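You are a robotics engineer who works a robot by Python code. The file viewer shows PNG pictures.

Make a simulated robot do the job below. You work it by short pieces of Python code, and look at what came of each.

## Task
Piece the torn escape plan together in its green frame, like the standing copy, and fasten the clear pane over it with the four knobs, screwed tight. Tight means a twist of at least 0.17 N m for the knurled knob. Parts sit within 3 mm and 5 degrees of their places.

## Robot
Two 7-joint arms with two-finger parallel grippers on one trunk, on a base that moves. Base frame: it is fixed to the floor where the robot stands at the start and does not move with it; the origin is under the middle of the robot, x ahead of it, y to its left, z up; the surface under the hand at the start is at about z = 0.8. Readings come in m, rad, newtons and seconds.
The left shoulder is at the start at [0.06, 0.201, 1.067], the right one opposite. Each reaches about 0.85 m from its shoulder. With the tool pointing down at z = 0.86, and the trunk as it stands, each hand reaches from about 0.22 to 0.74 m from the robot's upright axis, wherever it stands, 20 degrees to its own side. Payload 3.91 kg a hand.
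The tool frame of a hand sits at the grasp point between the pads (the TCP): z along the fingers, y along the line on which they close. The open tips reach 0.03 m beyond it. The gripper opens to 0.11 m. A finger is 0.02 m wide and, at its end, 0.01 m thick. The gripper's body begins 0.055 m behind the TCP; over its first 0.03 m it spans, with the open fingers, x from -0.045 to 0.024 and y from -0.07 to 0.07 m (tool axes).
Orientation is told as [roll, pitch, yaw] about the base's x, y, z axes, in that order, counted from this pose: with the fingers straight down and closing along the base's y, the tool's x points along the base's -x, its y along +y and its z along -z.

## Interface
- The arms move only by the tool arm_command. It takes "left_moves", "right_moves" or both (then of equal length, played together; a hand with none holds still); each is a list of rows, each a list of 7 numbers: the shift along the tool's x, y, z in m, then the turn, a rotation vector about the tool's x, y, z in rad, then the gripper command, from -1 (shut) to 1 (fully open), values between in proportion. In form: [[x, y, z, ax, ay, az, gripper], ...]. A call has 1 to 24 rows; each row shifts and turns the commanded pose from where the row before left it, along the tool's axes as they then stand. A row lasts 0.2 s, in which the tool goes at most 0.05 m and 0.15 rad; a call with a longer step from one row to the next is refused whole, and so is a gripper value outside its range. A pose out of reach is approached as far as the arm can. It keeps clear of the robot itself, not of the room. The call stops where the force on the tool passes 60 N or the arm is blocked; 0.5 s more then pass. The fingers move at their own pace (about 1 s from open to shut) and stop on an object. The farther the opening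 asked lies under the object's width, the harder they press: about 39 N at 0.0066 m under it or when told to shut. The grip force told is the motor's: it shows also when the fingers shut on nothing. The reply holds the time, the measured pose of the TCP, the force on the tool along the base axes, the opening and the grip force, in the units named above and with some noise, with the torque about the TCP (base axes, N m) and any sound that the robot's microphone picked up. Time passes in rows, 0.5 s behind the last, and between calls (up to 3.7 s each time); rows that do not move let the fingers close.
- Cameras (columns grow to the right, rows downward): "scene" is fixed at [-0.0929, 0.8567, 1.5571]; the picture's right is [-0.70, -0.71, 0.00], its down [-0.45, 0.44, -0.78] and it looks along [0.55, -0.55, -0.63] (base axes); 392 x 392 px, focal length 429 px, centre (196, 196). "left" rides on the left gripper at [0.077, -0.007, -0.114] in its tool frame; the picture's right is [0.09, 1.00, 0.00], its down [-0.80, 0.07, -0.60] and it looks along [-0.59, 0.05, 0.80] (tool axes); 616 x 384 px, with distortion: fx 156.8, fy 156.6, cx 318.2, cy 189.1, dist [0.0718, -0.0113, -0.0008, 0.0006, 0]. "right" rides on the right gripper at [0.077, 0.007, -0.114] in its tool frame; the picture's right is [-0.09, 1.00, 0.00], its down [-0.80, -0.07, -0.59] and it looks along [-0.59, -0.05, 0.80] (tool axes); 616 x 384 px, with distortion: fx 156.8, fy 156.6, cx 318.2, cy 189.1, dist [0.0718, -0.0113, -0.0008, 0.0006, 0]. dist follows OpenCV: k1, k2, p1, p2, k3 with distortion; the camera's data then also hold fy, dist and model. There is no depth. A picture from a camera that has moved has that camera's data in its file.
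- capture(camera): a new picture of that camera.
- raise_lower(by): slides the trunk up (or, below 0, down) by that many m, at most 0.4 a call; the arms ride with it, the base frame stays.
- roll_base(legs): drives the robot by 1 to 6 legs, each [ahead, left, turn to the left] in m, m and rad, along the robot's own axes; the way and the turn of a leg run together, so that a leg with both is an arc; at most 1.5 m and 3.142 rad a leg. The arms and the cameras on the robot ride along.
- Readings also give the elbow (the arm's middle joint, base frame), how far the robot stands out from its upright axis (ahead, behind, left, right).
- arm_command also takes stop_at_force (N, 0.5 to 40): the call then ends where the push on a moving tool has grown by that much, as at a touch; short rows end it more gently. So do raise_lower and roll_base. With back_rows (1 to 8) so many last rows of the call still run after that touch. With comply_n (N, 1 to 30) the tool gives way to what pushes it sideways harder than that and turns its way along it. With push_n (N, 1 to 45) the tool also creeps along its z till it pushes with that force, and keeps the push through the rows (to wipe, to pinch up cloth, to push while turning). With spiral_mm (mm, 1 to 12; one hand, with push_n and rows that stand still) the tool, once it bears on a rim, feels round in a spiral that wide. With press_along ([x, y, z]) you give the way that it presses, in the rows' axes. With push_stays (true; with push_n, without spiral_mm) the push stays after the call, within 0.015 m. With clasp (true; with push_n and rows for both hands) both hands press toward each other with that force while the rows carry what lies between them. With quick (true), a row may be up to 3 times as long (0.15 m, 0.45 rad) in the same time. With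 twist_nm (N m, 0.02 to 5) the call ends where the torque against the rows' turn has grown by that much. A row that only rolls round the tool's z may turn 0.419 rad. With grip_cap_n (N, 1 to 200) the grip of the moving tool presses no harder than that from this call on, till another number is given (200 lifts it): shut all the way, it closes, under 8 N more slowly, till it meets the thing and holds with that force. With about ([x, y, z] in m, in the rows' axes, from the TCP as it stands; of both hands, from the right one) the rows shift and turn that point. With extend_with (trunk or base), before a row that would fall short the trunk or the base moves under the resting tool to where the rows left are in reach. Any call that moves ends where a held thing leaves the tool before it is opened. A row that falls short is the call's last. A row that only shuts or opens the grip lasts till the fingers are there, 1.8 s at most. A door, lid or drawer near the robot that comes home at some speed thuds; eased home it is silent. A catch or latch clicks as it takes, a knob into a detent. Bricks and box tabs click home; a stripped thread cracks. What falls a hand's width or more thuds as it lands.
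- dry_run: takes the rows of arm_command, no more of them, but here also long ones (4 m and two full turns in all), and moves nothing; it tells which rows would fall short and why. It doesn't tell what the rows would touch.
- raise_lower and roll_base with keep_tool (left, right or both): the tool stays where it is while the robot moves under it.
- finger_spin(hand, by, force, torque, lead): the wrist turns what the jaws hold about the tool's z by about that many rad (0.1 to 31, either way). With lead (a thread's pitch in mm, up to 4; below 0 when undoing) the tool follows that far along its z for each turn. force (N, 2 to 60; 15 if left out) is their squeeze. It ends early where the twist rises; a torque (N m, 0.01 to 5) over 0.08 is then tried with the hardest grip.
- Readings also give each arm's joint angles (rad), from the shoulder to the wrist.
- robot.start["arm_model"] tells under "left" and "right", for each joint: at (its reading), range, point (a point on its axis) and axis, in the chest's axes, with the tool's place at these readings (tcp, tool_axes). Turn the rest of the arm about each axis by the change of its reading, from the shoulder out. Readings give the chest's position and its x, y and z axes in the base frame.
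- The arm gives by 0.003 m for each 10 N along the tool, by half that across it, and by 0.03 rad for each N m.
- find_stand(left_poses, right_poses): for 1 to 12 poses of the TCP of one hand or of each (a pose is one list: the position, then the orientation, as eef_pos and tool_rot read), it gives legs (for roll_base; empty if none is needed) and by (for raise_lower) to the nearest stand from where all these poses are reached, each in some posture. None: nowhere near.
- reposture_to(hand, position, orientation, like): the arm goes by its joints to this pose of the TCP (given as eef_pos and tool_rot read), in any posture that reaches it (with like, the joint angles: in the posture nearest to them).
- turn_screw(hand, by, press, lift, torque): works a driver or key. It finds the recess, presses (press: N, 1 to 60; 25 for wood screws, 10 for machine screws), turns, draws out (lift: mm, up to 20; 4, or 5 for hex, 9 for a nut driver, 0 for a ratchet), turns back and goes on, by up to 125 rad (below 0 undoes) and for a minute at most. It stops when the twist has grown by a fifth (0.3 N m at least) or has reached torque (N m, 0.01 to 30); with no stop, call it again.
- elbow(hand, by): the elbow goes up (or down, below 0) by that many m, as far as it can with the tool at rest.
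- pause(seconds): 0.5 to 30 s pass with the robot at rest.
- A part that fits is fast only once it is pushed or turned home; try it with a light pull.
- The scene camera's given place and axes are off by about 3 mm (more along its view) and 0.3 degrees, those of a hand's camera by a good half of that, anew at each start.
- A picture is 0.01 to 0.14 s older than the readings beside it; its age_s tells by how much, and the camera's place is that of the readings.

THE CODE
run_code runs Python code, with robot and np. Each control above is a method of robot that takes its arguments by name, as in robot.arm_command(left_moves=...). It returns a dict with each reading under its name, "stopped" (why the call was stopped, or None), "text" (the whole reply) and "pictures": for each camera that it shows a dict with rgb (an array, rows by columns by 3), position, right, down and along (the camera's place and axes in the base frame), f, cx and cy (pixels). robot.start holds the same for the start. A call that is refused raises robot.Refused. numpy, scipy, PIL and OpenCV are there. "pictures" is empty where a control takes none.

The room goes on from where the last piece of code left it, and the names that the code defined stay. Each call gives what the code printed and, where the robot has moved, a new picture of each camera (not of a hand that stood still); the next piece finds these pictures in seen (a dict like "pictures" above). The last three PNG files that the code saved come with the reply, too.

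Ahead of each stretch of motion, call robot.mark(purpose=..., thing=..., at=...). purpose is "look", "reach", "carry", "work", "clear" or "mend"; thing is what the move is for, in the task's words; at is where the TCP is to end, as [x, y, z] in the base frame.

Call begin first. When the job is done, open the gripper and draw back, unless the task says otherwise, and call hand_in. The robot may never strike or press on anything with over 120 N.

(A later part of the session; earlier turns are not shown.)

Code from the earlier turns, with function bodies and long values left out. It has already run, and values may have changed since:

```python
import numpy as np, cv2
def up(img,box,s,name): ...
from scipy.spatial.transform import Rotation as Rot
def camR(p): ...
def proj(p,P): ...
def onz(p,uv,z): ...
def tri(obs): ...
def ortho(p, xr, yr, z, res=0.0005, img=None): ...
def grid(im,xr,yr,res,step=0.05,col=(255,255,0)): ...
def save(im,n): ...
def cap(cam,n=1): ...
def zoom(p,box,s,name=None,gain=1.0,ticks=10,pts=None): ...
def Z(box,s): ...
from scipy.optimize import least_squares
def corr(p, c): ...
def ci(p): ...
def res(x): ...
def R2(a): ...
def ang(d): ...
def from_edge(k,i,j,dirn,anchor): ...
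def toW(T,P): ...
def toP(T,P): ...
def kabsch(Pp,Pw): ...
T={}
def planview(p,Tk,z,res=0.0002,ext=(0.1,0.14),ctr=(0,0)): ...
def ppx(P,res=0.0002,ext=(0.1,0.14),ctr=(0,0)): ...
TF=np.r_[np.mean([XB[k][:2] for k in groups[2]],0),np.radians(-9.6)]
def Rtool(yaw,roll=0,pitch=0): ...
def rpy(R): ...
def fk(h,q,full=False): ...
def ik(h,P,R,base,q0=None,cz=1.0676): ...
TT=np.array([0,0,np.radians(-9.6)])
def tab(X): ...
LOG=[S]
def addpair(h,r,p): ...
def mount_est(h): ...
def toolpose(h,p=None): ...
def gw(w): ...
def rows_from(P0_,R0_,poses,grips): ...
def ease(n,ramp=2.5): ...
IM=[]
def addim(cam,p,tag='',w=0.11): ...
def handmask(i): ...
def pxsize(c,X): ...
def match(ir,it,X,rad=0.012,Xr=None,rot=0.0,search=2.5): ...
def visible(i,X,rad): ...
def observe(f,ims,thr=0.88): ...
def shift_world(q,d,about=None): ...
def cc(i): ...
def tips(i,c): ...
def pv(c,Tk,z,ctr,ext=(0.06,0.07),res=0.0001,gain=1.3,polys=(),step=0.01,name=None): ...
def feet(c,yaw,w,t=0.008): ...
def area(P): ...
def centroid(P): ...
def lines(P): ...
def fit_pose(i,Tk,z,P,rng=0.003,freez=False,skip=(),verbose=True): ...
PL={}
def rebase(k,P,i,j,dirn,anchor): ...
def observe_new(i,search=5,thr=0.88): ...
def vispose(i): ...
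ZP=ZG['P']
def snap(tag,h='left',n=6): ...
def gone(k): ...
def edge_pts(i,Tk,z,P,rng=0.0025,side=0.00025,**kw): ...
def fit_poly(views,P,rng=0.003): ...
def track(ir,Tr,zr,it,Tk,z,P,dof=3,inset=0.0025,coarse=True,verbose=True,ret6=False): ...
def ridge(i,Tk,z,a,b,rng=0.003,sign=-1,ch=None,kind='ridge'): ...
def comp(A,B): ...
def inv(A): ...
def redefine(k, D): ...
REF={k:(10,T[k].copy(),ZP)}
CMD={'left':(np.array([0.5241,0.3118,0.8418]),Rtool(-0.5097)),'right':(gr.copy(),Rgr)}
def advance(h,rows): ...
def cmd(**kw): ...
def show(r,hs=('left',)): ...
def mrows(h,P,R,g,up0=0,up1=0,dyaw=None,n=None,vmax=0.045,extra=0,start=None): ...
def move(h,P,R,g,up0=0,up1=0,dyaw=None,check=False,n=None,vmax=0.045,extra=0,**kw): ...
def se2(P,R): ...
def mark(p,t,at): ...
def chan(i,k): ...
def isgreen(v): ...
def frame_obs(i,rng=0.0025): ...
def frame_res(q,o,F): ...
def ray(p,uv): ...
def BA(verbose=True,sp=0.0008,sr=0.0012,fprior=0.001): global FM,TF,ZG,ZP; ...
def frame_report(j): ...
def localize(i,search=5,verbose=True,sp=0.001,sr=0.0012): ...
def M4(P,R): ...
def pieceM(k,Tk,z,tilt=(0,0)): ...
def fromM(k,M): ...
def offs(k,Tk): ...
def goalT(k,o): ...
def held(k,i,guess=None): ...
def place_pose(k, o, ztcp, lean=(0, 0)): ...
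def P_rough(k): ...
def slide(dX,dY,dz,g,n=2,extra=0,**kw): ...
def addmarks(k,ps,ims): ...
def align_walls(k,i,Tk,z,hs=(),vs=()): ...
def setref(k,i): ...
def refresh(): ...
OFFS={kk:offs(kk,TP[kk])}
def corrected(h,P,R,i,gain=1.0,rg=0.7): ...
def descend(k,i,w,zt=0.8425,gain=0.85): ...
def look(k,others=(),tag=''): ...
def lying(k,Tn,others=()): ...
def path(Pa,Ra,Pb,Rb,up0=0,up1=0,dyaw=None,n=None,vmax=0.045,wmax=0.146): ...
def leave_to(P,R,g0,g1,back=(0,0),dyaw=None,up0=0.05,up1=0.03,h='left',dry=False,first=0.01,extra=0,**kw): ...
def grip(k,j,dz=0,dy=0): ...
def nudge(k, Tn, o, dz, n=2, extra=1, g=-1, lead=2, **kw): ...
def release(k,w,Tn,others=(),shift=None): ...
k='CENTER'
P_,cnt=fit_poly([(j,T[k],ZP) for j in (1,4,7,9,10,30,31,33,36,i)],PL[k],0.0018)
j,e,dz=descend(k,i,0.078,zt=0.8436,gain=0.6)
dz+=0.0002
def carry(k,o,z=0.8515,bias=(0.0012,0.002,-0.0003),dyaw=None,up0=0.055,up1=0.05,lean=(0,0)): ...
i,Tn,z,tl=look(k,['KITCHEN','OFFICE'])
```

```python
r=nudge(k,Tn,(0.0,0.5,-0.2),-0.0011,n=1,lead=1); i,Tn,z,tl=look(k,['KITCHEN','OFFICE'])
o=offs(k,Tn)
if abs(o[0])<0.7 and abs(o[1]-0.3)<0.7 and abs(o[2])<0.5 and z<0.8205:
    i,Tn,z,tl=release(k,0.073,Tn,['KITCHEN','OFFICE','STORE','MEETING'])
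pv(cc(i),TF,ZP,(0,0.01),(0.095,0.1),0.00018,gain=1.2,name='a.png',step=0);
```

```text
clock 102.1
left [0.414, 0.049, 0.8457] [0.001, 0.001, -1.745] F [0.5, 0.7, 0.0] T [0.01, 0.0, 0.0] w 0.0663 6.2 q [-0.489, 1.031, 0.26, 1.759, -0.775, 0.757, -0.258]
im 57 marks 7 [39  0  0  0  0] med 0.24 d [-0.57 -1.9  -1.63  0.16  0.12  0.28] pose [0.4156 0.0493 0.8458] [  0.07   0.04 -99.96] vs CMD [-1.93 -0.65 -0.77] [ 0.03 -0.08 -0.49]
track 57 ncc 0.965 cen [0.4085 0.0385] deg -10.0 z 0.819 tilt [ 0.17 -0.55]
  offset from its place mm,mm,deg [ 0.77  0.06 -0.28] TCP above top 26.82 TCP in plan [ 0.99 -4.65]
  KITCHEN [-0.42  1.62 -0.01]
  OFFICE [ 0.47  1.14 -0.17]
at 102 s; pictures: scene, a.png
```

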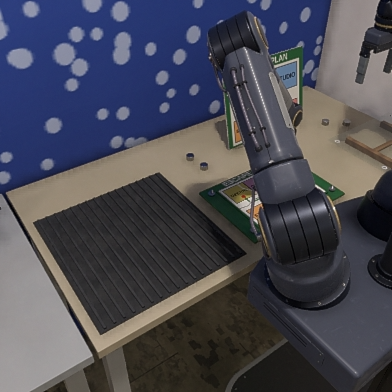

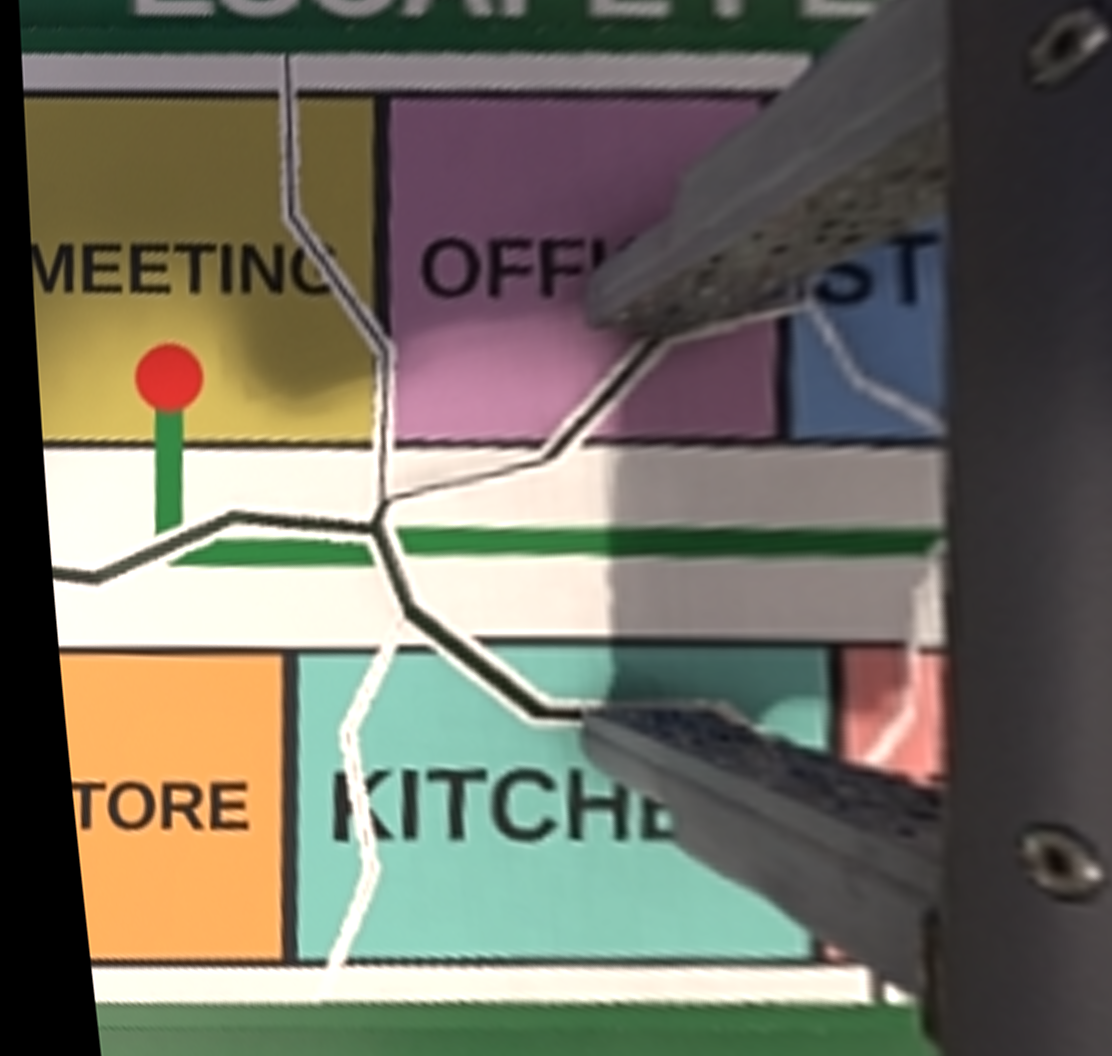

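```python
i,Tn,z,tl=release(k,0.073,Tn,['KITCHEN','OFFICE','STORE','MEETING'])
pv(cc(i),TF,ZP,(0,0.01),(0.095,0.1),0.00018,gain=1.2,name='a.png',step=0)
P3={c:cap(c,6) for c in ['scene','right']}; i_s=addim('scene',P3['scene'],'P3'); i_r=addim('right',P3['right'],'P3'); print(i,i_s,i_r)
zoom(IM[i_s],(270,0,392,200),6,'b.png',gain=1.3,ticks=10)
pv(cc(8),TT,0.823,(0.40,-0.38),(0.22,0.28),0.0004,gain=1.7,step=0.02,name='c.png');
```

```text
clock 102.7
left [0.4145, 0.0492, 0.8453] [0.0, 0.001, -1.744] F [-0.5, -0.9, 0.9] T [0.01, -0.01, -0.03] w 0.0734 0.0 q [-0.489, 1.03, 0.262, 1.759, -0.773, 0.761, -0.258]
  > left_mean force: [0.09, 0.21, 0.09]
  > right_mean force: [-0.3, 0.08, 0.02]
im 58 marks 7 [39  0  0  0  0] med 0.23 d [ 0.17 -1.44 -1.6  -0.5   1.67  0.47] pose [0.4153 0.0493 0.8464] [  0.08   0.08 -99.92] vs CMD [-2.21 -0.64 -0.22] [ 0.06 -0.09 -0.45]
track 58 ncc 0.964 cen [0.408  0.0392] deg -9.94 z 0.8167 tilt [ 0.3  -0.77]
CENTER [ 0.13  0.67 -0.22] height over flat 0.5
  KITCHEN [-0.46  1.58  0.06]
  OFFICE [ 0.44  1.11 -0.13]
  STORE [-0.84 -0.04  0.02]
  MEETING [ 0.34 -0.08 -0.22]
58 59 60
at 103 s; pictures: scene, left, a.png, b.png, c.png
```

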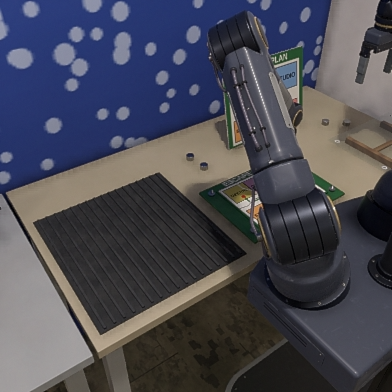

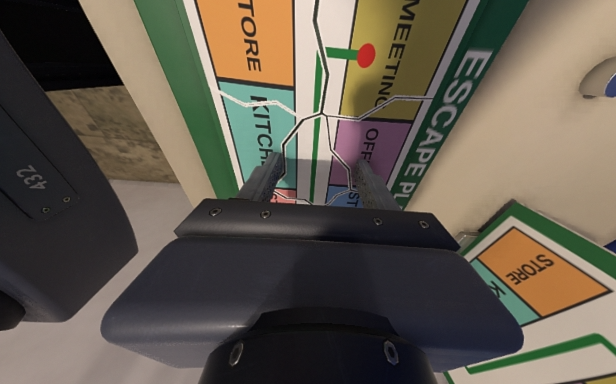

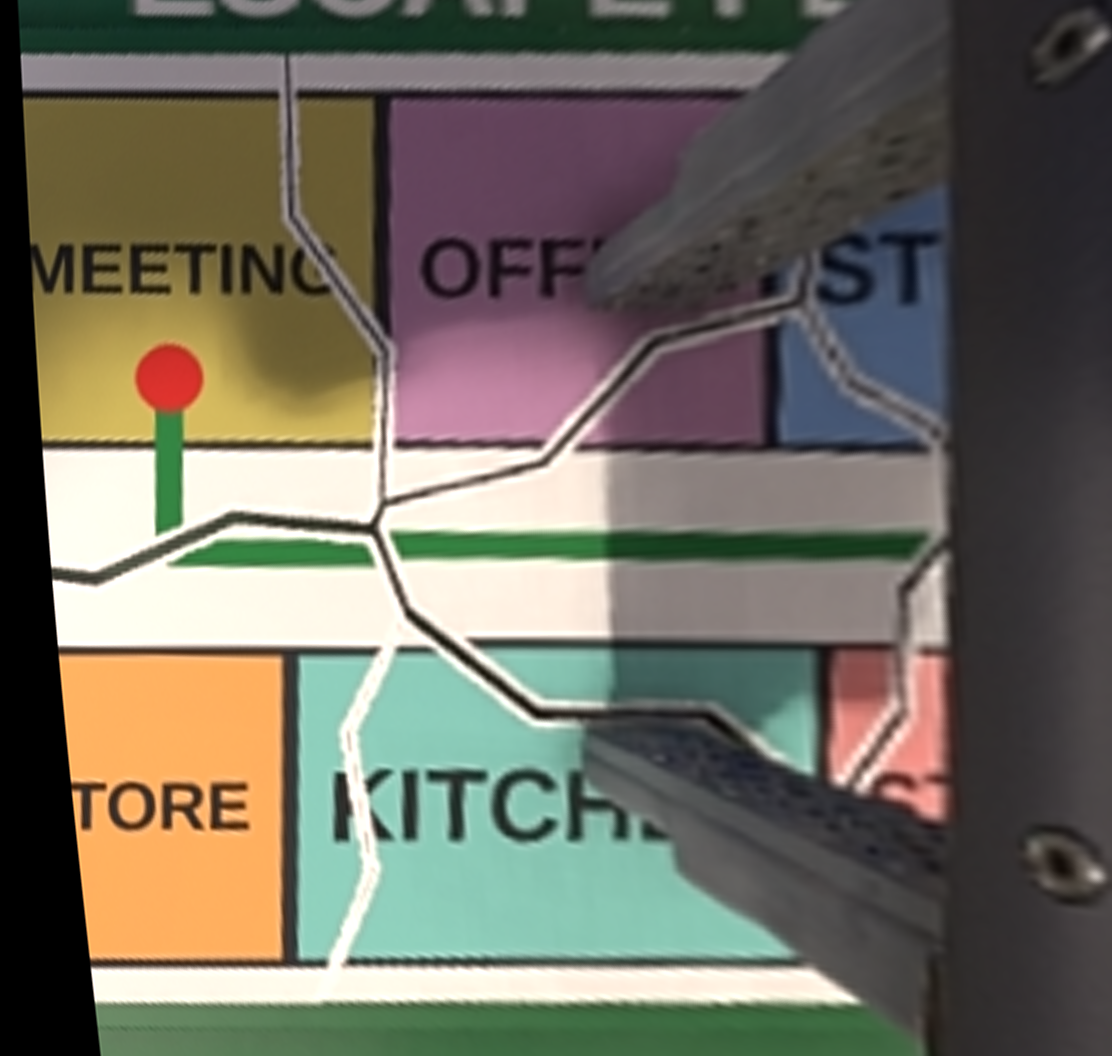

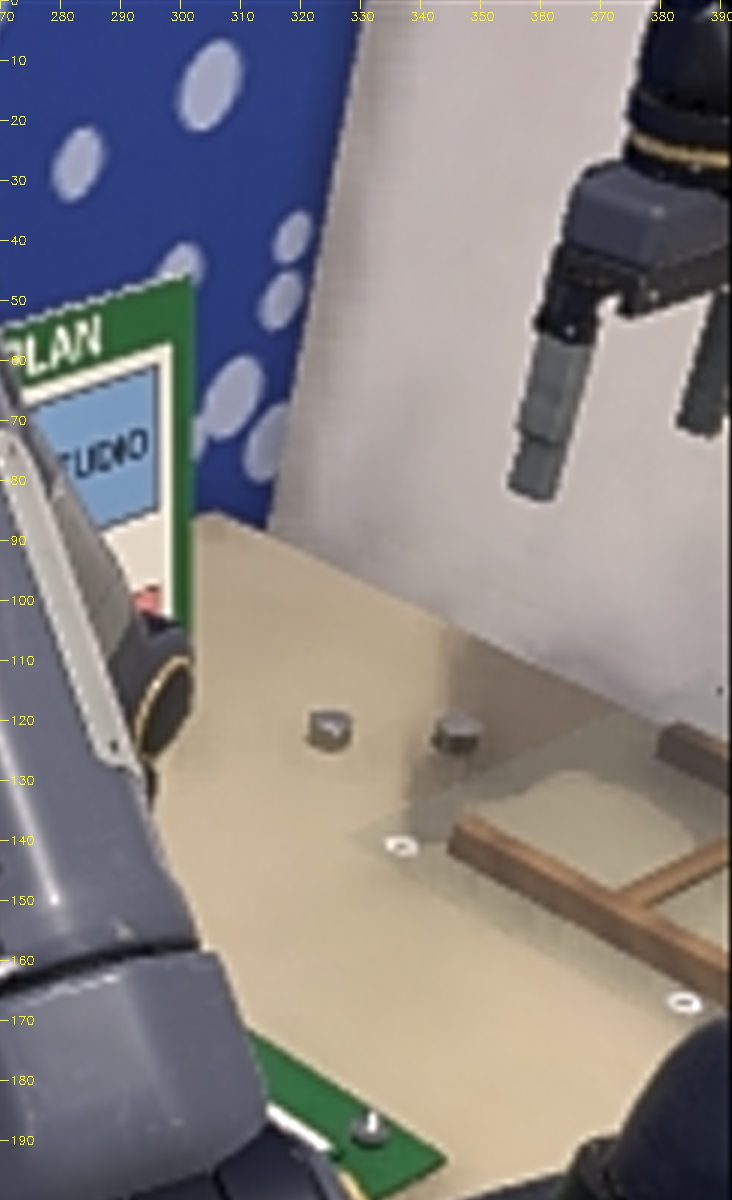

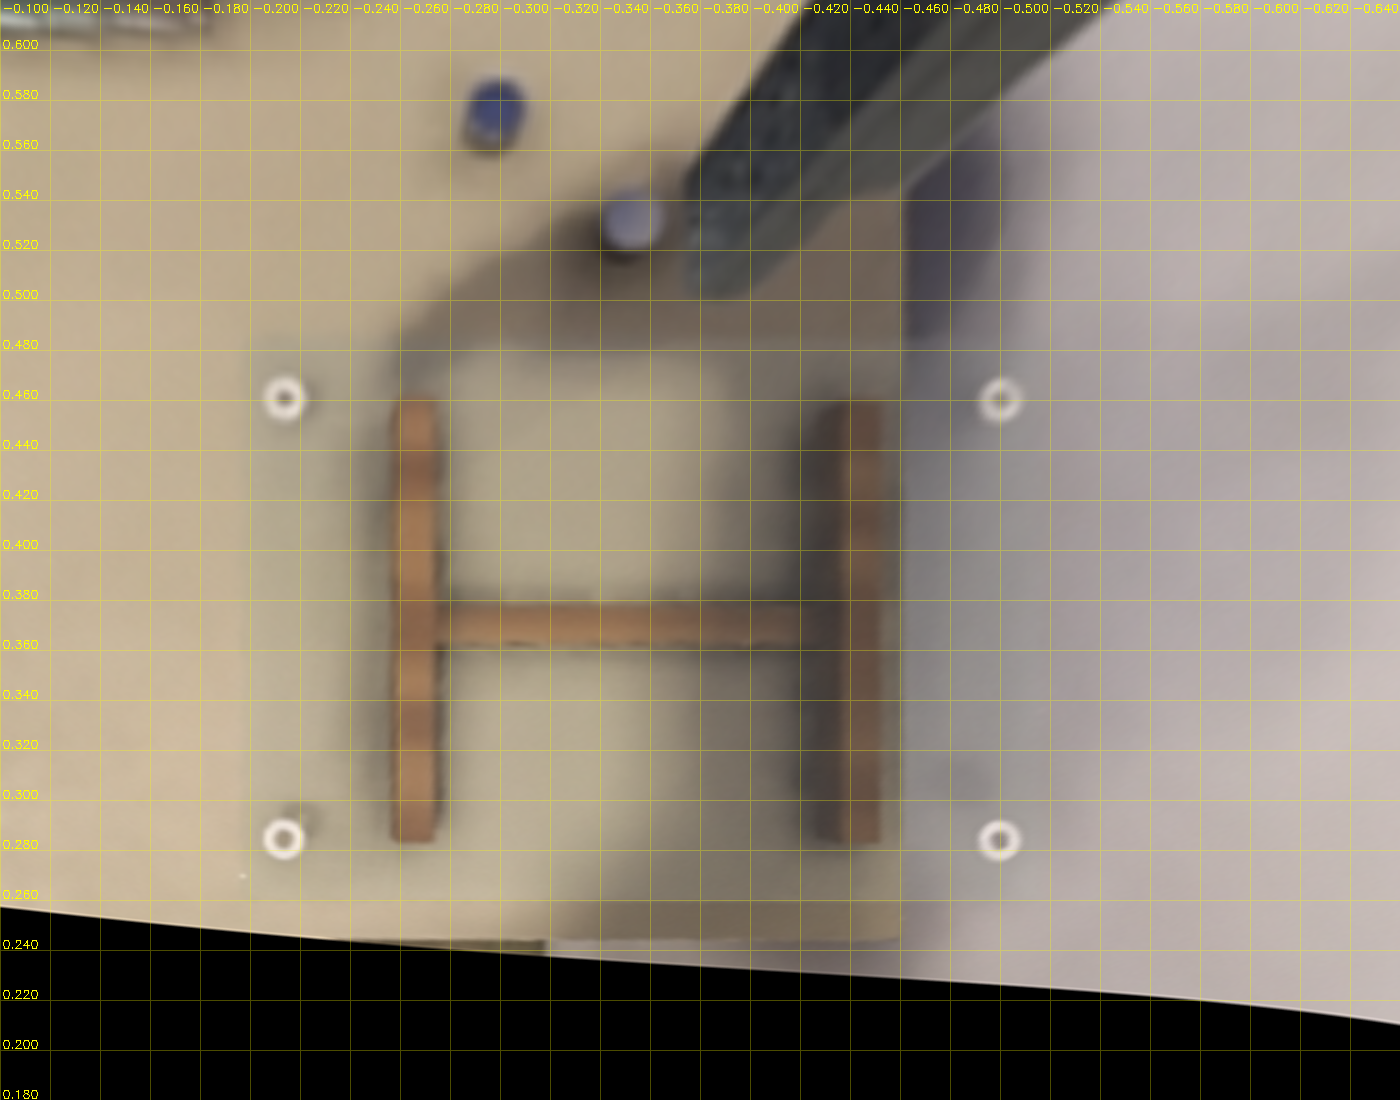

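```python
a=zoom(IM[12],(40,120,190,220),5,gain=1.2); b=zoom(IM[42],(120,120,270,220),5,gain=1.2); save(np.hstack([a,b]),'a.png')
a=zoom(IM[5],(0,200,200,384),3.7,gain=1.7,ticks=20); b=zoom(IM[8],(100,200,300,384),3.7,gain=1.7,ticks=20); save(np.hstack([a,b]),'b.png')
zoom(IM[48],(0,90,160,290),5.5,'c.png',gain=1.3)
print('floor line',tab(onz(cc(12),[(95,184),(155,187)],0.0)),tab(onz(cc(42),[(178,183.5),(230,186.5)],0.0)),tab(onz(cc(0),[(312,238),(333,256)],0.0)))
A=np.zeros((2,2));b=np.zeros(2)
for j,uv in [(59,(314.5,88)),(59,(330.5,2)),(2,(167,213)),(2,(2,370)),(8,(191,365)),(8,(181,383))]:
    d=ray(cc(j),uv)[0][:2]; d/=np.linalg.norm(d); M=np.eye(2)-np.outer(d,d); A+=M; b+=M@cc(j)['position'][:2]; print(j,np.degrees(ang(d)))
print('corner',toP(TT,np.linalg.solve(A,b)))
```

```text
floor line [[-1.0442 -0.5531  0.    ]
 [-0.672  -0.5375  0.    ]] [[-0.616  -0.5526  0.    ]
 [-0.2647 -0.5499  0.    ]] [[ 0.6957 -0.5596  0.    ]
 [ 0.5504 -0.5503  0.    ]]
59 -61.486431280209274
59 -61.466927502183765
2 -57.12385753808407
2 -57.03037691034332
8 -42.38645615255916
8 -42.74318439558805
corner [ 0.85537366 -0.55657997]
at 103 s; pictures: a.png, b.png, c.png
```

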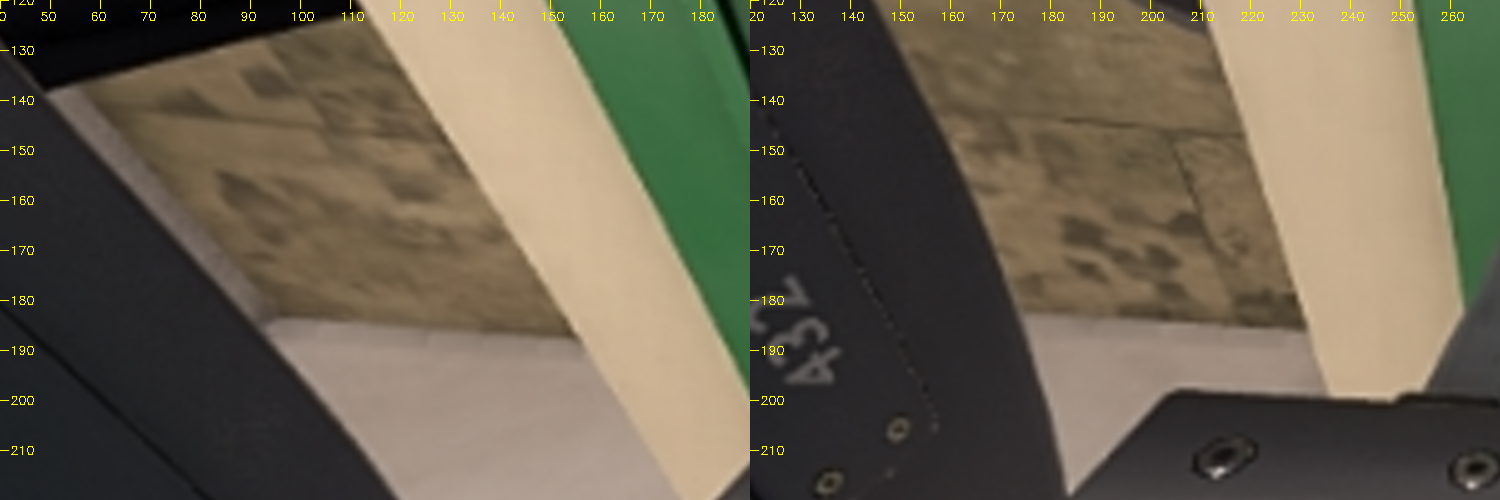

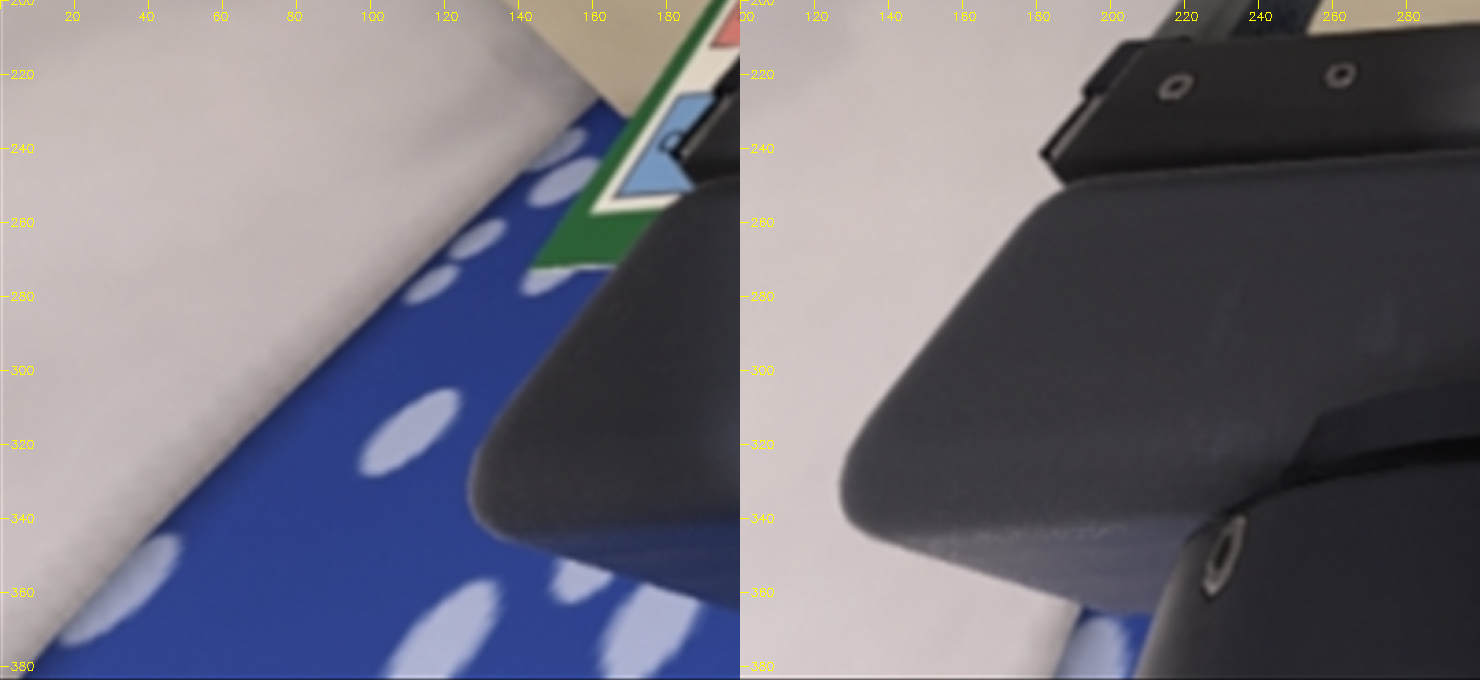

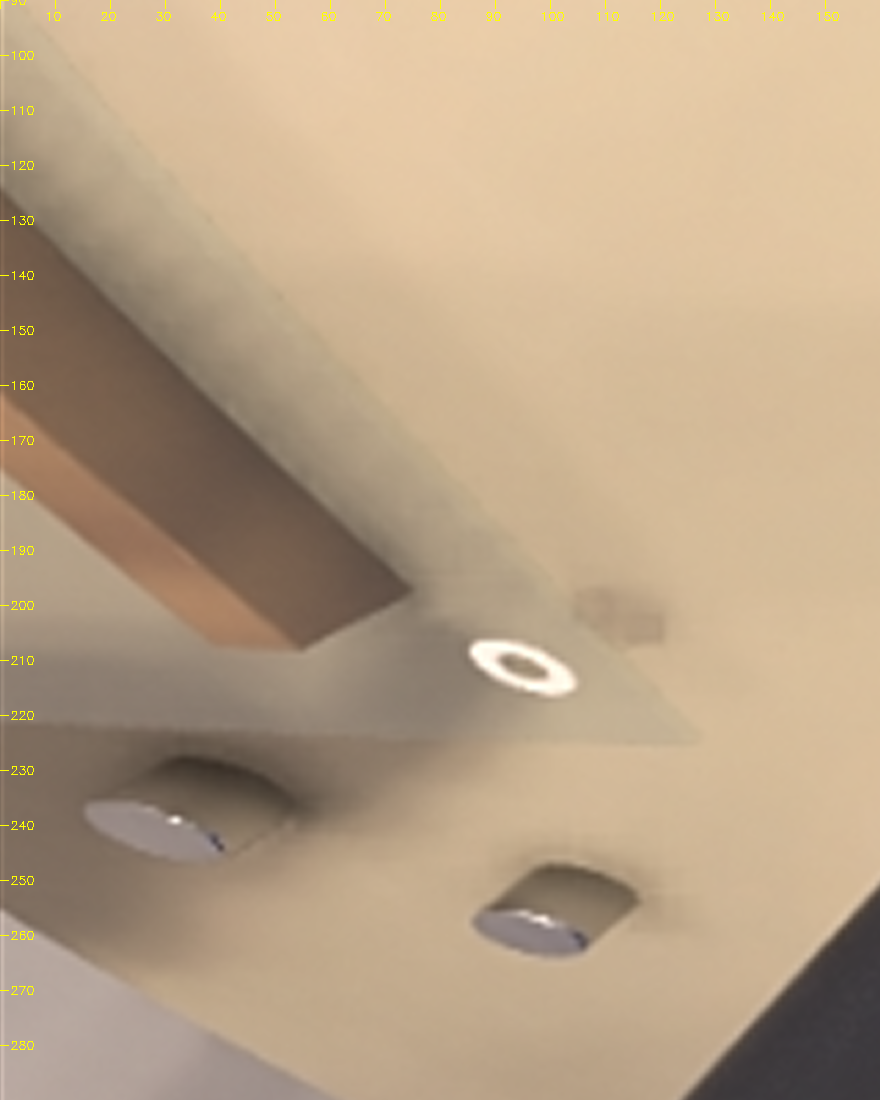

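```python
def ringfit(i,X,z=None,verbose=False,ri=0.004,ro=0.008):
    """centre of a bright eyelet near X, in pixels"""
    c=cc(i); z=X[2] if z is None else z; res=0.0002; v=planview(c,np.r_[X[:2],0],z,res,(0.014,0.014)).mean(2); n=v.shape[0]
    xs=0.014-np.arange(n)*res; Xg,Yg=np.meshgrid(xs,0.014-np.arange(v.shape[1])*res,indexing='ij'); ps=pxsize(c,np.r_[X[:2],z])*1e-3
    def f(p):
        r=np.hypot(Xg-p[0],Yg-p[1]); s=max(abs(p[4]),1e-4); m=(np.tanh((r-p[2])/s)-np.tanh((r-p[3])/s))/2; w=np.exp(-(np.hypot(Xg-c0[0],Yg-c0[1])/0.0115)**8)
        A=np.c_[m.ravel(),np.ones(m.size),Xg.ravel(),Yg.ravel()]*w.ravel()[:,None]; y=(v*w).ravel(); return A@np.linalg.lstsq(A,y,rcond=None)[0]-y
    r=np.hypot(*np.meshgrid(np.arange(-50,51)*res,np.arange(-50,51)*res)); tm=((r>ri)&(r<ro)).astype(np.float32); mt=cv2.matchTemplate(v.astype(np.float32),tm,cv2.TM_CCOEFF_NORMED); a,b=np.unravel_index(abs(mt).argmax(),mt.shape); c0=np.array([xs[a+50],xs[b+50]])
    s=least_squares(f,[*c0,ri,ro,ps*0.7],x_scale=0.001,diff_step=None); Xn=np.r_[X[:2]+s.x[:2],z]
    if verbose: print(i,(s.x*1000).round(2),round(float(mt[a,b]),2))
    return proj(c,Xn),Xn
rg={}
for nm,ab,ims in [('NL',(0.2845,-0.2135),[2,5,8]),('FL',(0.4605,-0.214),[2,5,8,48,51]),('NR',(0.284,-0.4997),[2,8]),('FR',(0.46,-0.5002),[2,5,8])]:
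    X=np.r_[toW(TT,ab),0.823]; o=[(cc(j),ringfit(j,X,verbose=True)[0]) for j in ims]; X,e=tri(o); rg[nm]=X; print(nm,tab(X),np.array(e).ravel())
P,R=vispose(7); c=cc(7); Ct=R.T@(c['position']-P); print('camera in tool',Ct)
for uv,xx in [((102,322),0.018),((523,345),0.018),((178,237),0.021),((458,250),0.021),((168,226),0.02),((461,243),0.02)]:
    d=R.T@ray(c,uv)[0]; print(uv,(Ct+d*(xx-Ct[0])/d[0]).round(4))
zoom(IM[59],(345,15,392,95),12,'a.png',gain=1.5,pts=proj(cc(59),toolpose('right')[0]+np.array([[x,y,z] for x in(-.045,.024) for y in (.07,) for z in(-.055,-.085,-.115)])@toolpose('right')[1].T))
P,R=vispose(4); zoom(IM[3],(35,85,140,195),9,'b.png',gain=1.5,pts=proj(cc(3),P+np.array([[x,y,z] for x in(-.045,.024) for y in (.07,-.07) for z in(-.055,-.085,-.115)])@R.T));
v=planview(cc(8),TT,0.8215,0.0003,(0.14,0.19),(0.372,-0.357)); g=v[...,1]/(v[...,0]+1); g=cv2.GaussianBlur(g,(0,0),3); g=np.clip((g-np.percentile(g,10))/(np.percentile(g,99)-np.percentile(g,10)),0,1)*255
save(grid(np.dstack([g]*3),(0.232,0.512),(-0.547,-0.167),0.0003,0.02,(255,0,0)),'c.png')
```

```text
2 [ 0.15 -1.    3.86  8.12  1.48] 0.86
5 [-0.16 -1.29  4.04  8.15  1.73] 0.84
8 [-0.    0.16  3.96  7.94  1.27] 0.89
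NL [[ 0.2847 -0.2134  0.8246]] [ 0.02 -0.08 -0.05  0.01 -0.    0.09]
2 [ 0.19 -0.86  4.23  8.4   3.03] 0.79
5 [-0.02 -1.4   3.28  7.9   2.66] 0.79
8 [0.32 0.34 3.51 8.2  1.91] 0.84
48 [ 0.72 -2.18  3.97  7.97  0.93] 0.89
51 [ 0.7  -2.12  3.93  8.01  0.87] 0.88
FL [[ 0.4602 -0.2138  0.8244]] [ 0.05 -0.03  0.08 -0.04 -0.08 -0.02 -0.05  0.09 -0.12  0.16]
2 [ 0.13 -1.12  5.01  7.77  2.66] 0.7
8 [-0.03 -0.01  3.86  8.02  1.34] 0.89
NR [[ 0.2843 -0.4981  0.8251]] [-0.06 -0.06  0.06  0.07]
2 [ 0.4  -1.33  5.15  6.56  3.52] 0.76
5 [ 0.05 -1.81  2.65  7.84  2.7 ] 0.74
8 [ 0.18 -0.15  3.41  8.02  2.27] 0.79
FR [[ 0.4597 -0.499   0.8248]] [-0.01 -0.07 -0.02 -0.02  0.02  0.08]
camera in tool [ 0.07518278 -0.00675062 -0.11416534]
(102, 322) [ 0.018  -0.0564 -0.0994]
(523, 345) [ 0.018   0.054  -0.1017]
(178, 237) [ 0.021  -0.0535 -0.0764]
(458, 250) [ 0.021   0.0542 -0.0756]
(168, 226) [ 0.02   -0.0612 -0.0709]
(461, 243) [ 0.02    0.0592 -0.0713]
at 103 s; pictures: a.png, b.png, c.png
```

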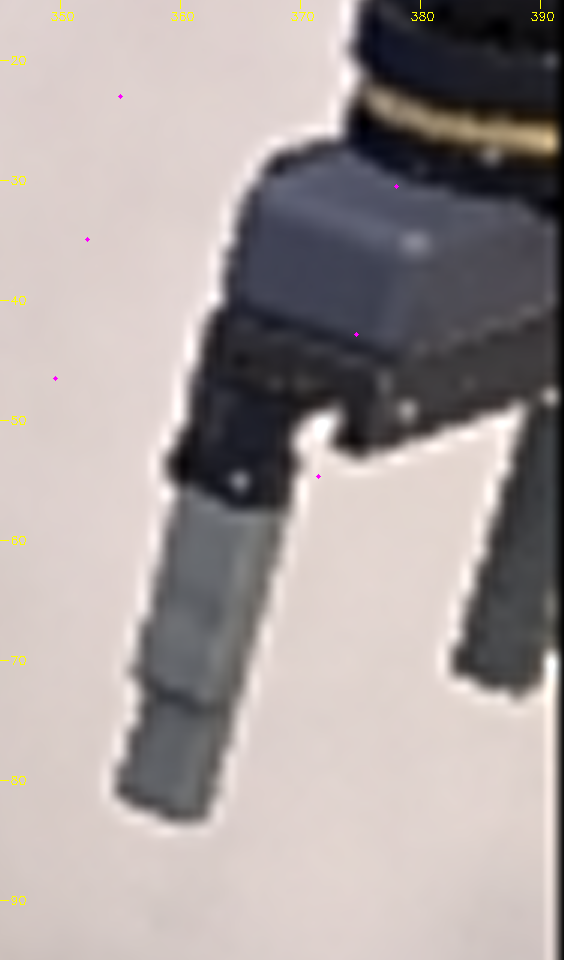

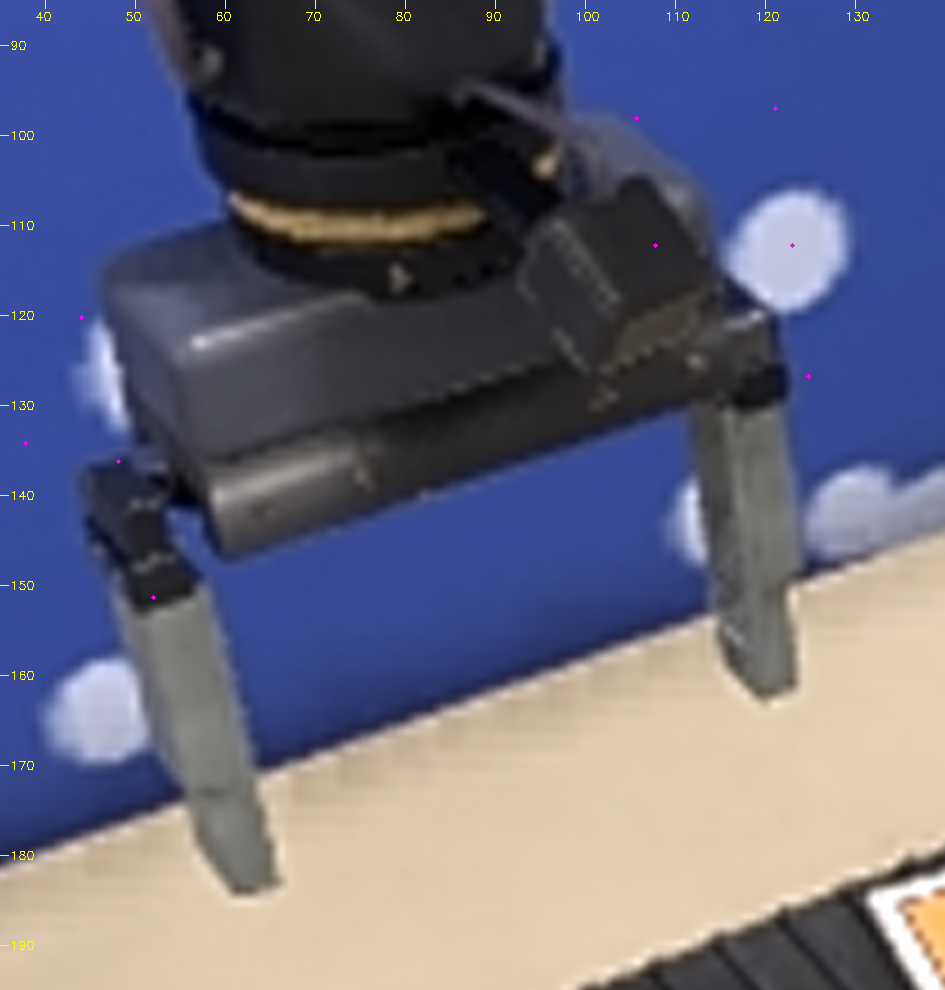

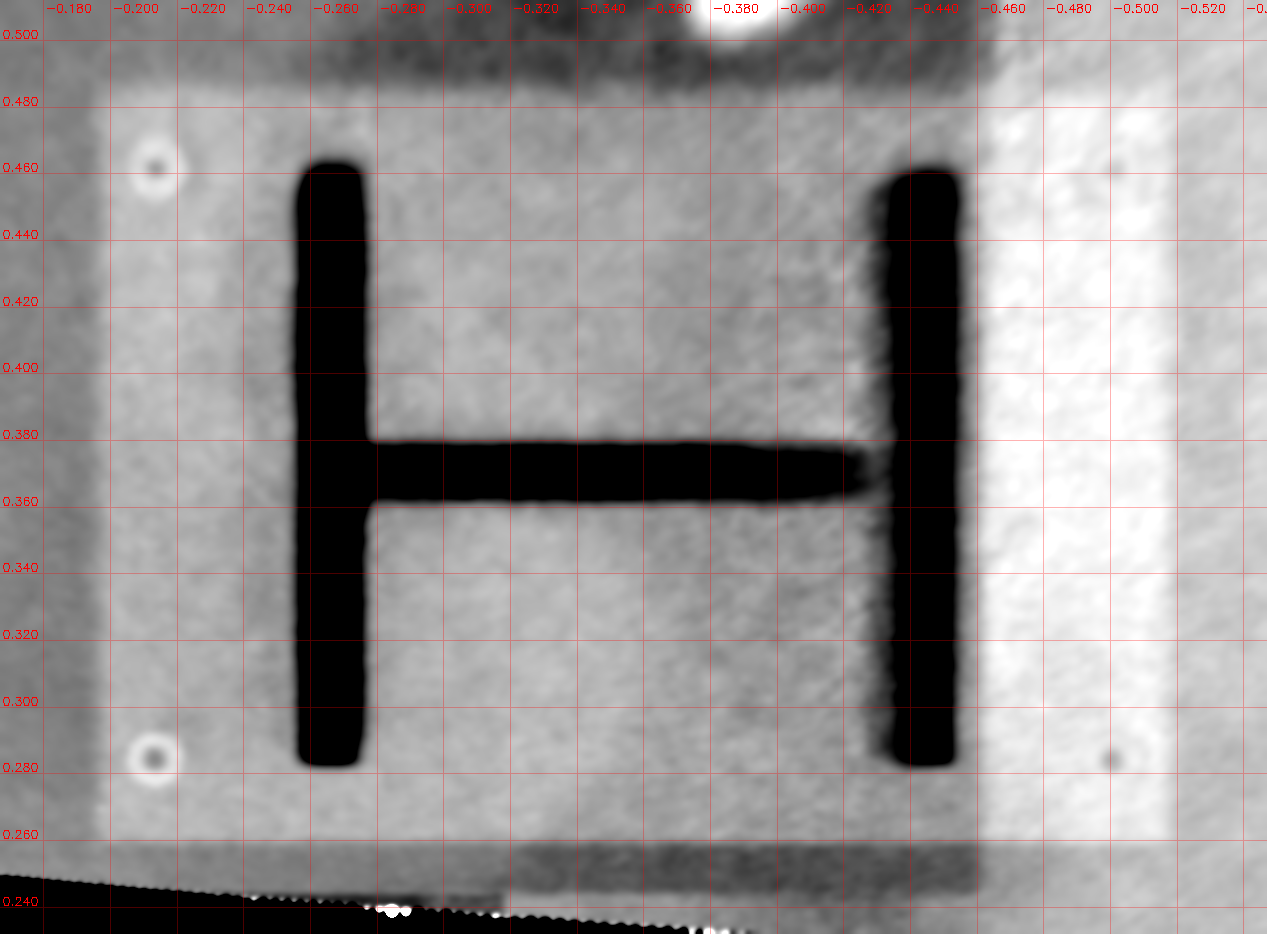

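```python
HOL=np.array([[-0.088,0.143],[0.088,0.143],[-0.088,-0.143],[0.088,-0.143]])*0.9985
TPANE=kabsch(HOL,np.array([rg[n][:2] for n in ['NL','FL','NR','FR']])); print(TPANE,np.degrees(TPANE[2]),toP(TT,TPANE[:2]))
TILT=np.radians(4.6)
def clasp_pose(h,Tp,zmid,clear=0.0):
    s=1 if h=='left' else -1; R=Rtool(Tp[2],roll=-s*TILT)
    return np.r_[toW(Tp,(0,s*(0.161+clear))),zmid]-R@np.array([0,s*0.056,0.025]),R
base=np.array([0.061,0.184,-0.162]); SH=0.272; dirl=R2(base[2])@[0,1.0]
base2=np.r_[base[:2]-dirl*SH,base[2]]; print(toP(TT,base2[:2]))
for nm,Tp in (('rest',TPANE),('frame',TF)):
    for h in ('left','right'):
        P,R=clasp_pose(h,Tp,0.8225); q,e=ik(h,P,R,base2,q0=LOG[-1][h+'_joint angles']); js=fk(h,q,True)[2]
        print(nm,h,tab(P),q.round(2),round(e,4),'elbow b',toP(TT,toW(base2,js[3][:2])).round(3))
def both(tg,g,n,up0=0,up1=0,first=None,extra=0):
    out={}
    for h in tg:
        st=CMD[h]; rows=[]
        if first is not None:
            st=(CMD[h][0]+[0,0,first[h][0]],CMD[h][1]); rows=rows_from(*CMD[h],[st],[first[h][1]])
        u0=up0[h] if isinstance(up0,dict) else up0; u1=up1[h] if isinstance(up1,dict) else up1
        out[h+'_moves']=rows+mrows(h,*tg[h],g[h] if isinstance(g,dict) else g,u0,u1,n=n,start=st,extra=extra)
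    return out
T1=np.r_[TPANE[:2]+dirl*(SH+0.03),TPANE[2]]
mv=both({h:clasp_pose(h,T1,0.8675,0.003) for h in ('left','right')},1,14,up0={'left':0.06,'right':0},first={'left':(0.012,gw(0.073)),'right':(-0.002,1)})
print({a:np.abs(b).max(0).round(3) for a,b in mv.items()},robot.dry_run(**mv)['text'])
```

```text
[ 0.30765523 -0.41314522 -0.16976709] -9.726937971040407 [ 0.37224655 -0.35605227]
[ 0.03097034 -0.08039964]
rest left [[ 0.3725 -0.2489  0.8519]] [-0.9   1.11 -0.05  1.6  -0.21  0.65  1.05] 0.0001 elbow b [ 0.278 -0.049]
rest right [[ 0.372  -0.4632  0.8519]] [ 0.29  0.48 -0.38  2.03 -0.1   0.51 -0.52] 0.0 elbow b [ 0.241 -0.426]
frame left [[0.4    0.2297 0.8519]] [ 0.26  0.52 -0.14  2.06 -0.39  0.5  -0.05] 0.0 elbow b [0.25  0.262]
frame right [[0.3995 0.0154 0.8519]] [-0.93  1.04 -0.32  1.75  0.14  0.57  0.63] 0.0001 elbow b [ 0.263 -0.121]
{'left_moves': array([0.003, 0.011, 0.012, 0.007, 0.01 , 0.135, 1.   ]), 'right_moves': array([0.003, 0.005, 0.017, 0.007, 0.   , 0.   , 1.   ])} every row is in reach
at 103 s; pictures: scene
```

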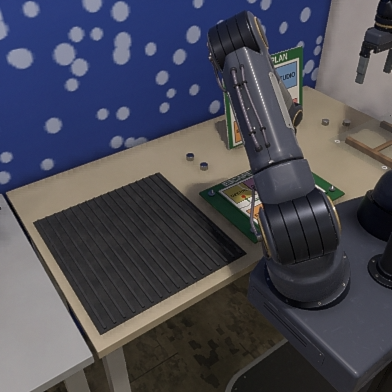

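```python
mark('reach','clear pane',clasp_pose('right',TPANE,0.8225)[0])
r=cmd(**mv,grip_cap_n=200); show(r,('left','right')); print(tab(r['right_elbow']),r['stands out'],r['robot x, y, heading'])
il=snap('form','left'); ir=snap('form','right'); localize(il); localize(ir)
for kk in ['STAIRS','KITCHEN','STORE','CENTER']: Tm,z=track(*REF[kk],il,goalT(kk,OFFS[kk]),ZP,PL[kk],dof=6); print(kk,offs(kk,Tm),OFFS[kk])
pv(cc(il),TF,ZP,(0,0),(0.125,0.175),0.00025,gain=1.2,name='a.png',step=0);
```

```text
clock 106.1
left [0.373, -0.0069, 0.8965] [-0.08, 0.006, -0.176] F [0.6, 0.1, 0.2] T [0.04, 0.01, 0.02] w 0.11 0.0 q [-0.838, 0.948, 0.01, 1.71, -0.279, 0.71, 1.066]
right [0.3391, -0.2217, 0.8927] [0.078, -0.008, -0.169] F [0.9, 0.1, -1.0] T [-0.02, -0.03, -0.02] w 0.1097 0.0 q [0.07, 0.356, -0.494, 2.096, -0.119, 0.585, -0.424]
[[ 0.2073 -0.1266  1.3594]] [0.394, 0.287, 0.298, 0.431] [0.0602, 0.1842, -0.162]
im 61 marks 0 [130   0   0   0  26] med 0.13 d [ 0.27 -0.91  0.    0.24  0.65  0.26] pose [ 0.3735 -0.0065  0.8965] [-4.67  0.37 -9.99] vs CMD [-1.45  0.04 -0.44] [-0.01  0.38 -0.26]
im 62 marks 2 [41  4  0 40 20] med 0.33 d [-0.45 -0.88  0.97  1.06 -0.11 -0.07] pose [ 0.3388 -0.223   0.8937] [ 4.5  -0.45 -9.88] vs CMD [ 1.08  0.68 -3.17] [-0.17 -0.42 -0.15]
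track 61 ncc 0.976 cen [ 0.359  -0.0224] deg -9.66 z 0.8166 tilt [-0.24 -0.02]
STAIRS [-0.47  0.22  0.06] [-0.56  0.02  0.07]
track 61 ncc 0.981 cen [0.3576 0.0699] deg -9.7 z 0.8161 tilt [-0.15  0.19]
KITCHEN [-0.14  1.72  0.02] [-0.35  1.6   0.  ]
track 61 ncc 0.97 cen [0.3855 0.1421] deg -9.77 z 0.8155 tilt [ 0.13 -0.01]
STORE [-0.37  0.5  -0.05] [-0.6   0.1  -0.05]
track 61 ncc 0.935 cen [0.4095 0.0389] deg -10.02 z 0.8139 tilt [ 1.19 -0.09]
CENTER [ 1.67  0.62 -0.3 ] [ 0.13  0.67 -0.22]
at 106 s; pictures: scene, right, left, a.png
```

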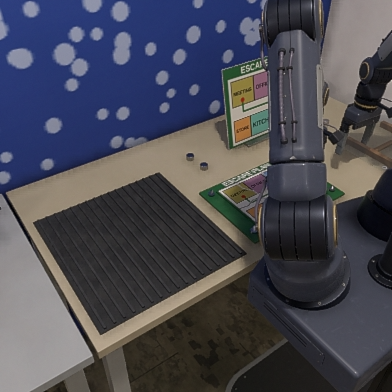

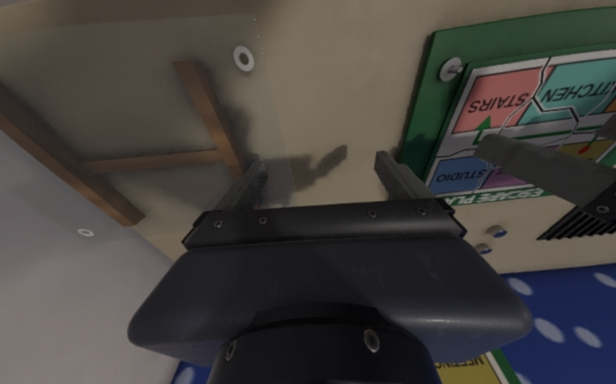

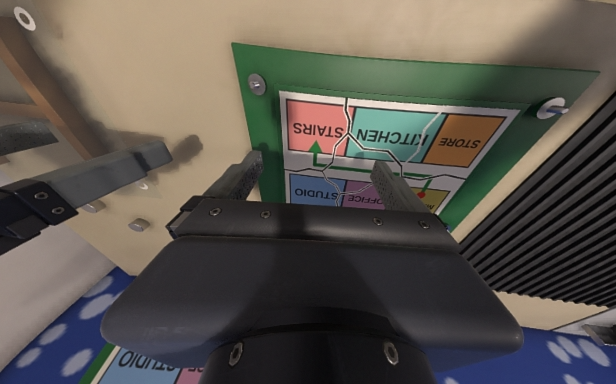

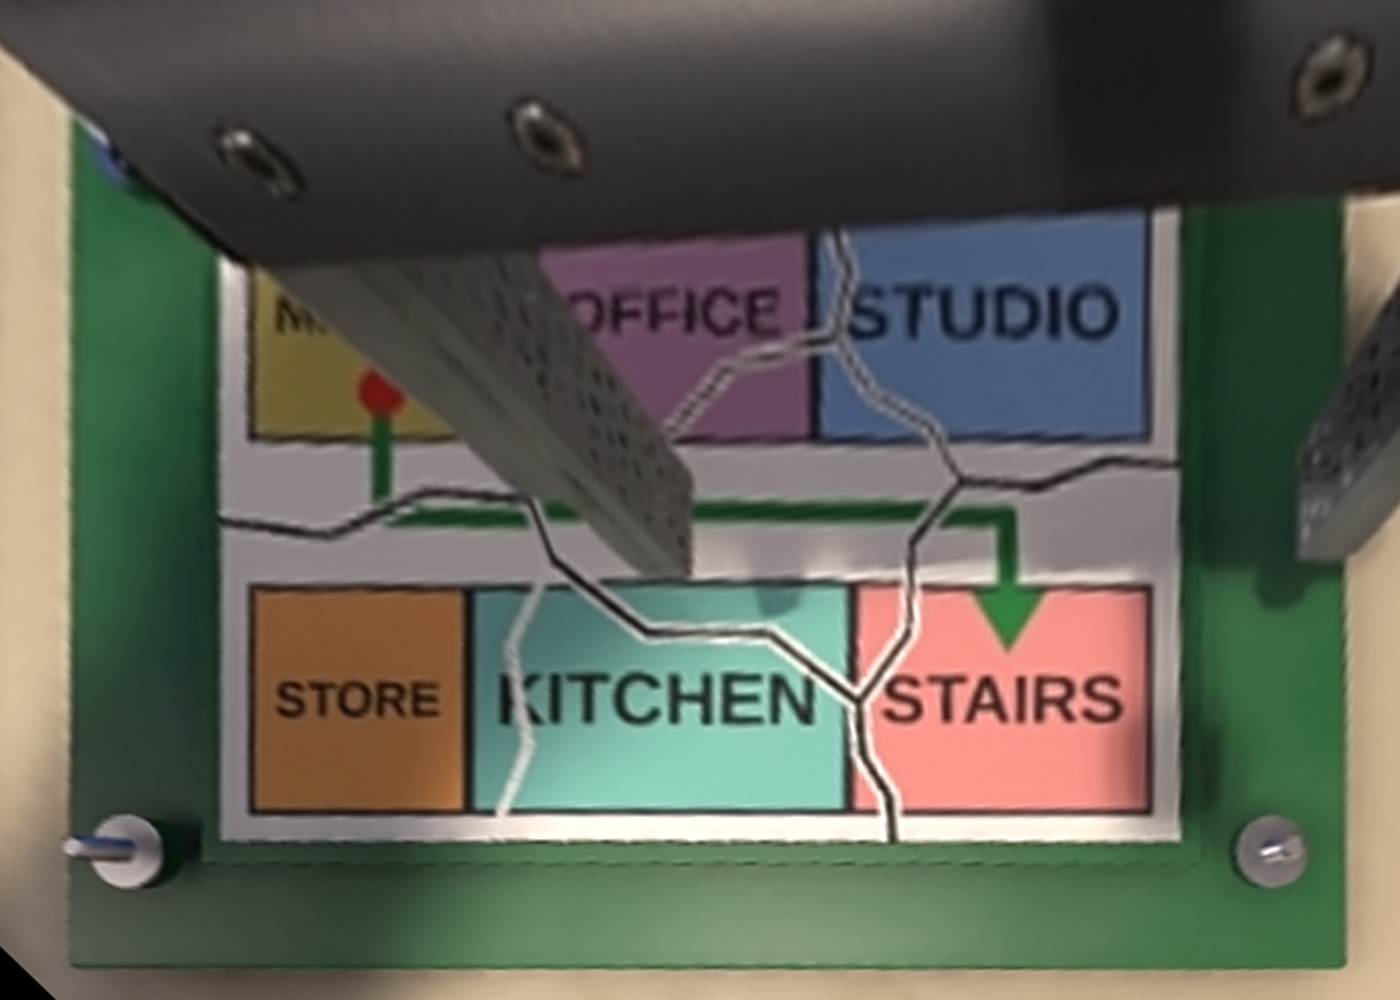

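```python
b0=np.array(LOG[-1]['robot x, y, heading'])
r=robot.roll_base(legs=[[0.0,-SH,0.0]]); LOG.append(r); show(r,('left','right')); b1=np.array(r['robot x, y, heading']); print(b0,b1,toP(TT,b1[:2]),r['stands out'])
D=comp(b1,inv(b0))
for h in CMD: P,R=CMD[h]; CMD[h]=(np.r_[toW(D,P[:2]),P[2]],Rot.from_euler('z',D[2]).as_matrix()@R)
il=snap('overpane','left'); ir=snap('overpane','right'); localize(il); localize(ir)
zoom(IM[il],(0,0,616,260),2.4,'a.png',ticks=20,gain=1.2); zoom(IM[ir],(0,0,616,260),2.4,'b.png',ticks=20,gain=1.8);
```

```text
clock 108.4
left [0.3275, -0.2834, 0.8962] [-0.077, 0.004, -0.18] F [1.1, 0.2, -0.2] T [-0.03, 0.01, -0.02] w 0.11 0.1 q [-0.843, 0.946, 0.009, 1.712, -0.283, 0.71, 1.07]
right [0.2929, -0.4997, 0.8927] [0.08, -0.005, -0.175] F [-0.3, 0.1, -0.4] T [-0.03, 0.01, -0.03] w 0.1097 0.0 q [0.073, 0.358, -0.492, 2.094, -0.117, 0.586, -0.428]
[ 0.0602  0.1842 -0.162 ] [ 0.0197 -0.0955 -0.167 ] [ 0.03535054 -0.09087728] [0.394, 0.287, 0.297, 0.431]
im 63 marks 3 [23 10  0 53 20] med 0.21 d [ 0.47  0.85 -0.65 -0.02  0.66 -0.47] pose [ 0.3271 -0.2835  0.8962] [ -4.35   0.15 -10.24] vs CMD [-6.46  4.25 -0.68] [ 0.27  0.1  -0.23]
im 64 marks 0 [0 2 0 0 0] med 0.27 d [ 0.54 -0.25  0.08  0.07  0.4   0.79] pose [ 0.293  -0.4989  0.8949] [ 4.74 -0.42 -9.99] vs CMD [-2.25  5.89 -2.04] [ 0.07 -0.44  0.02]
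at 108 s; pictures: scene, right, left, a.png, b.png
```

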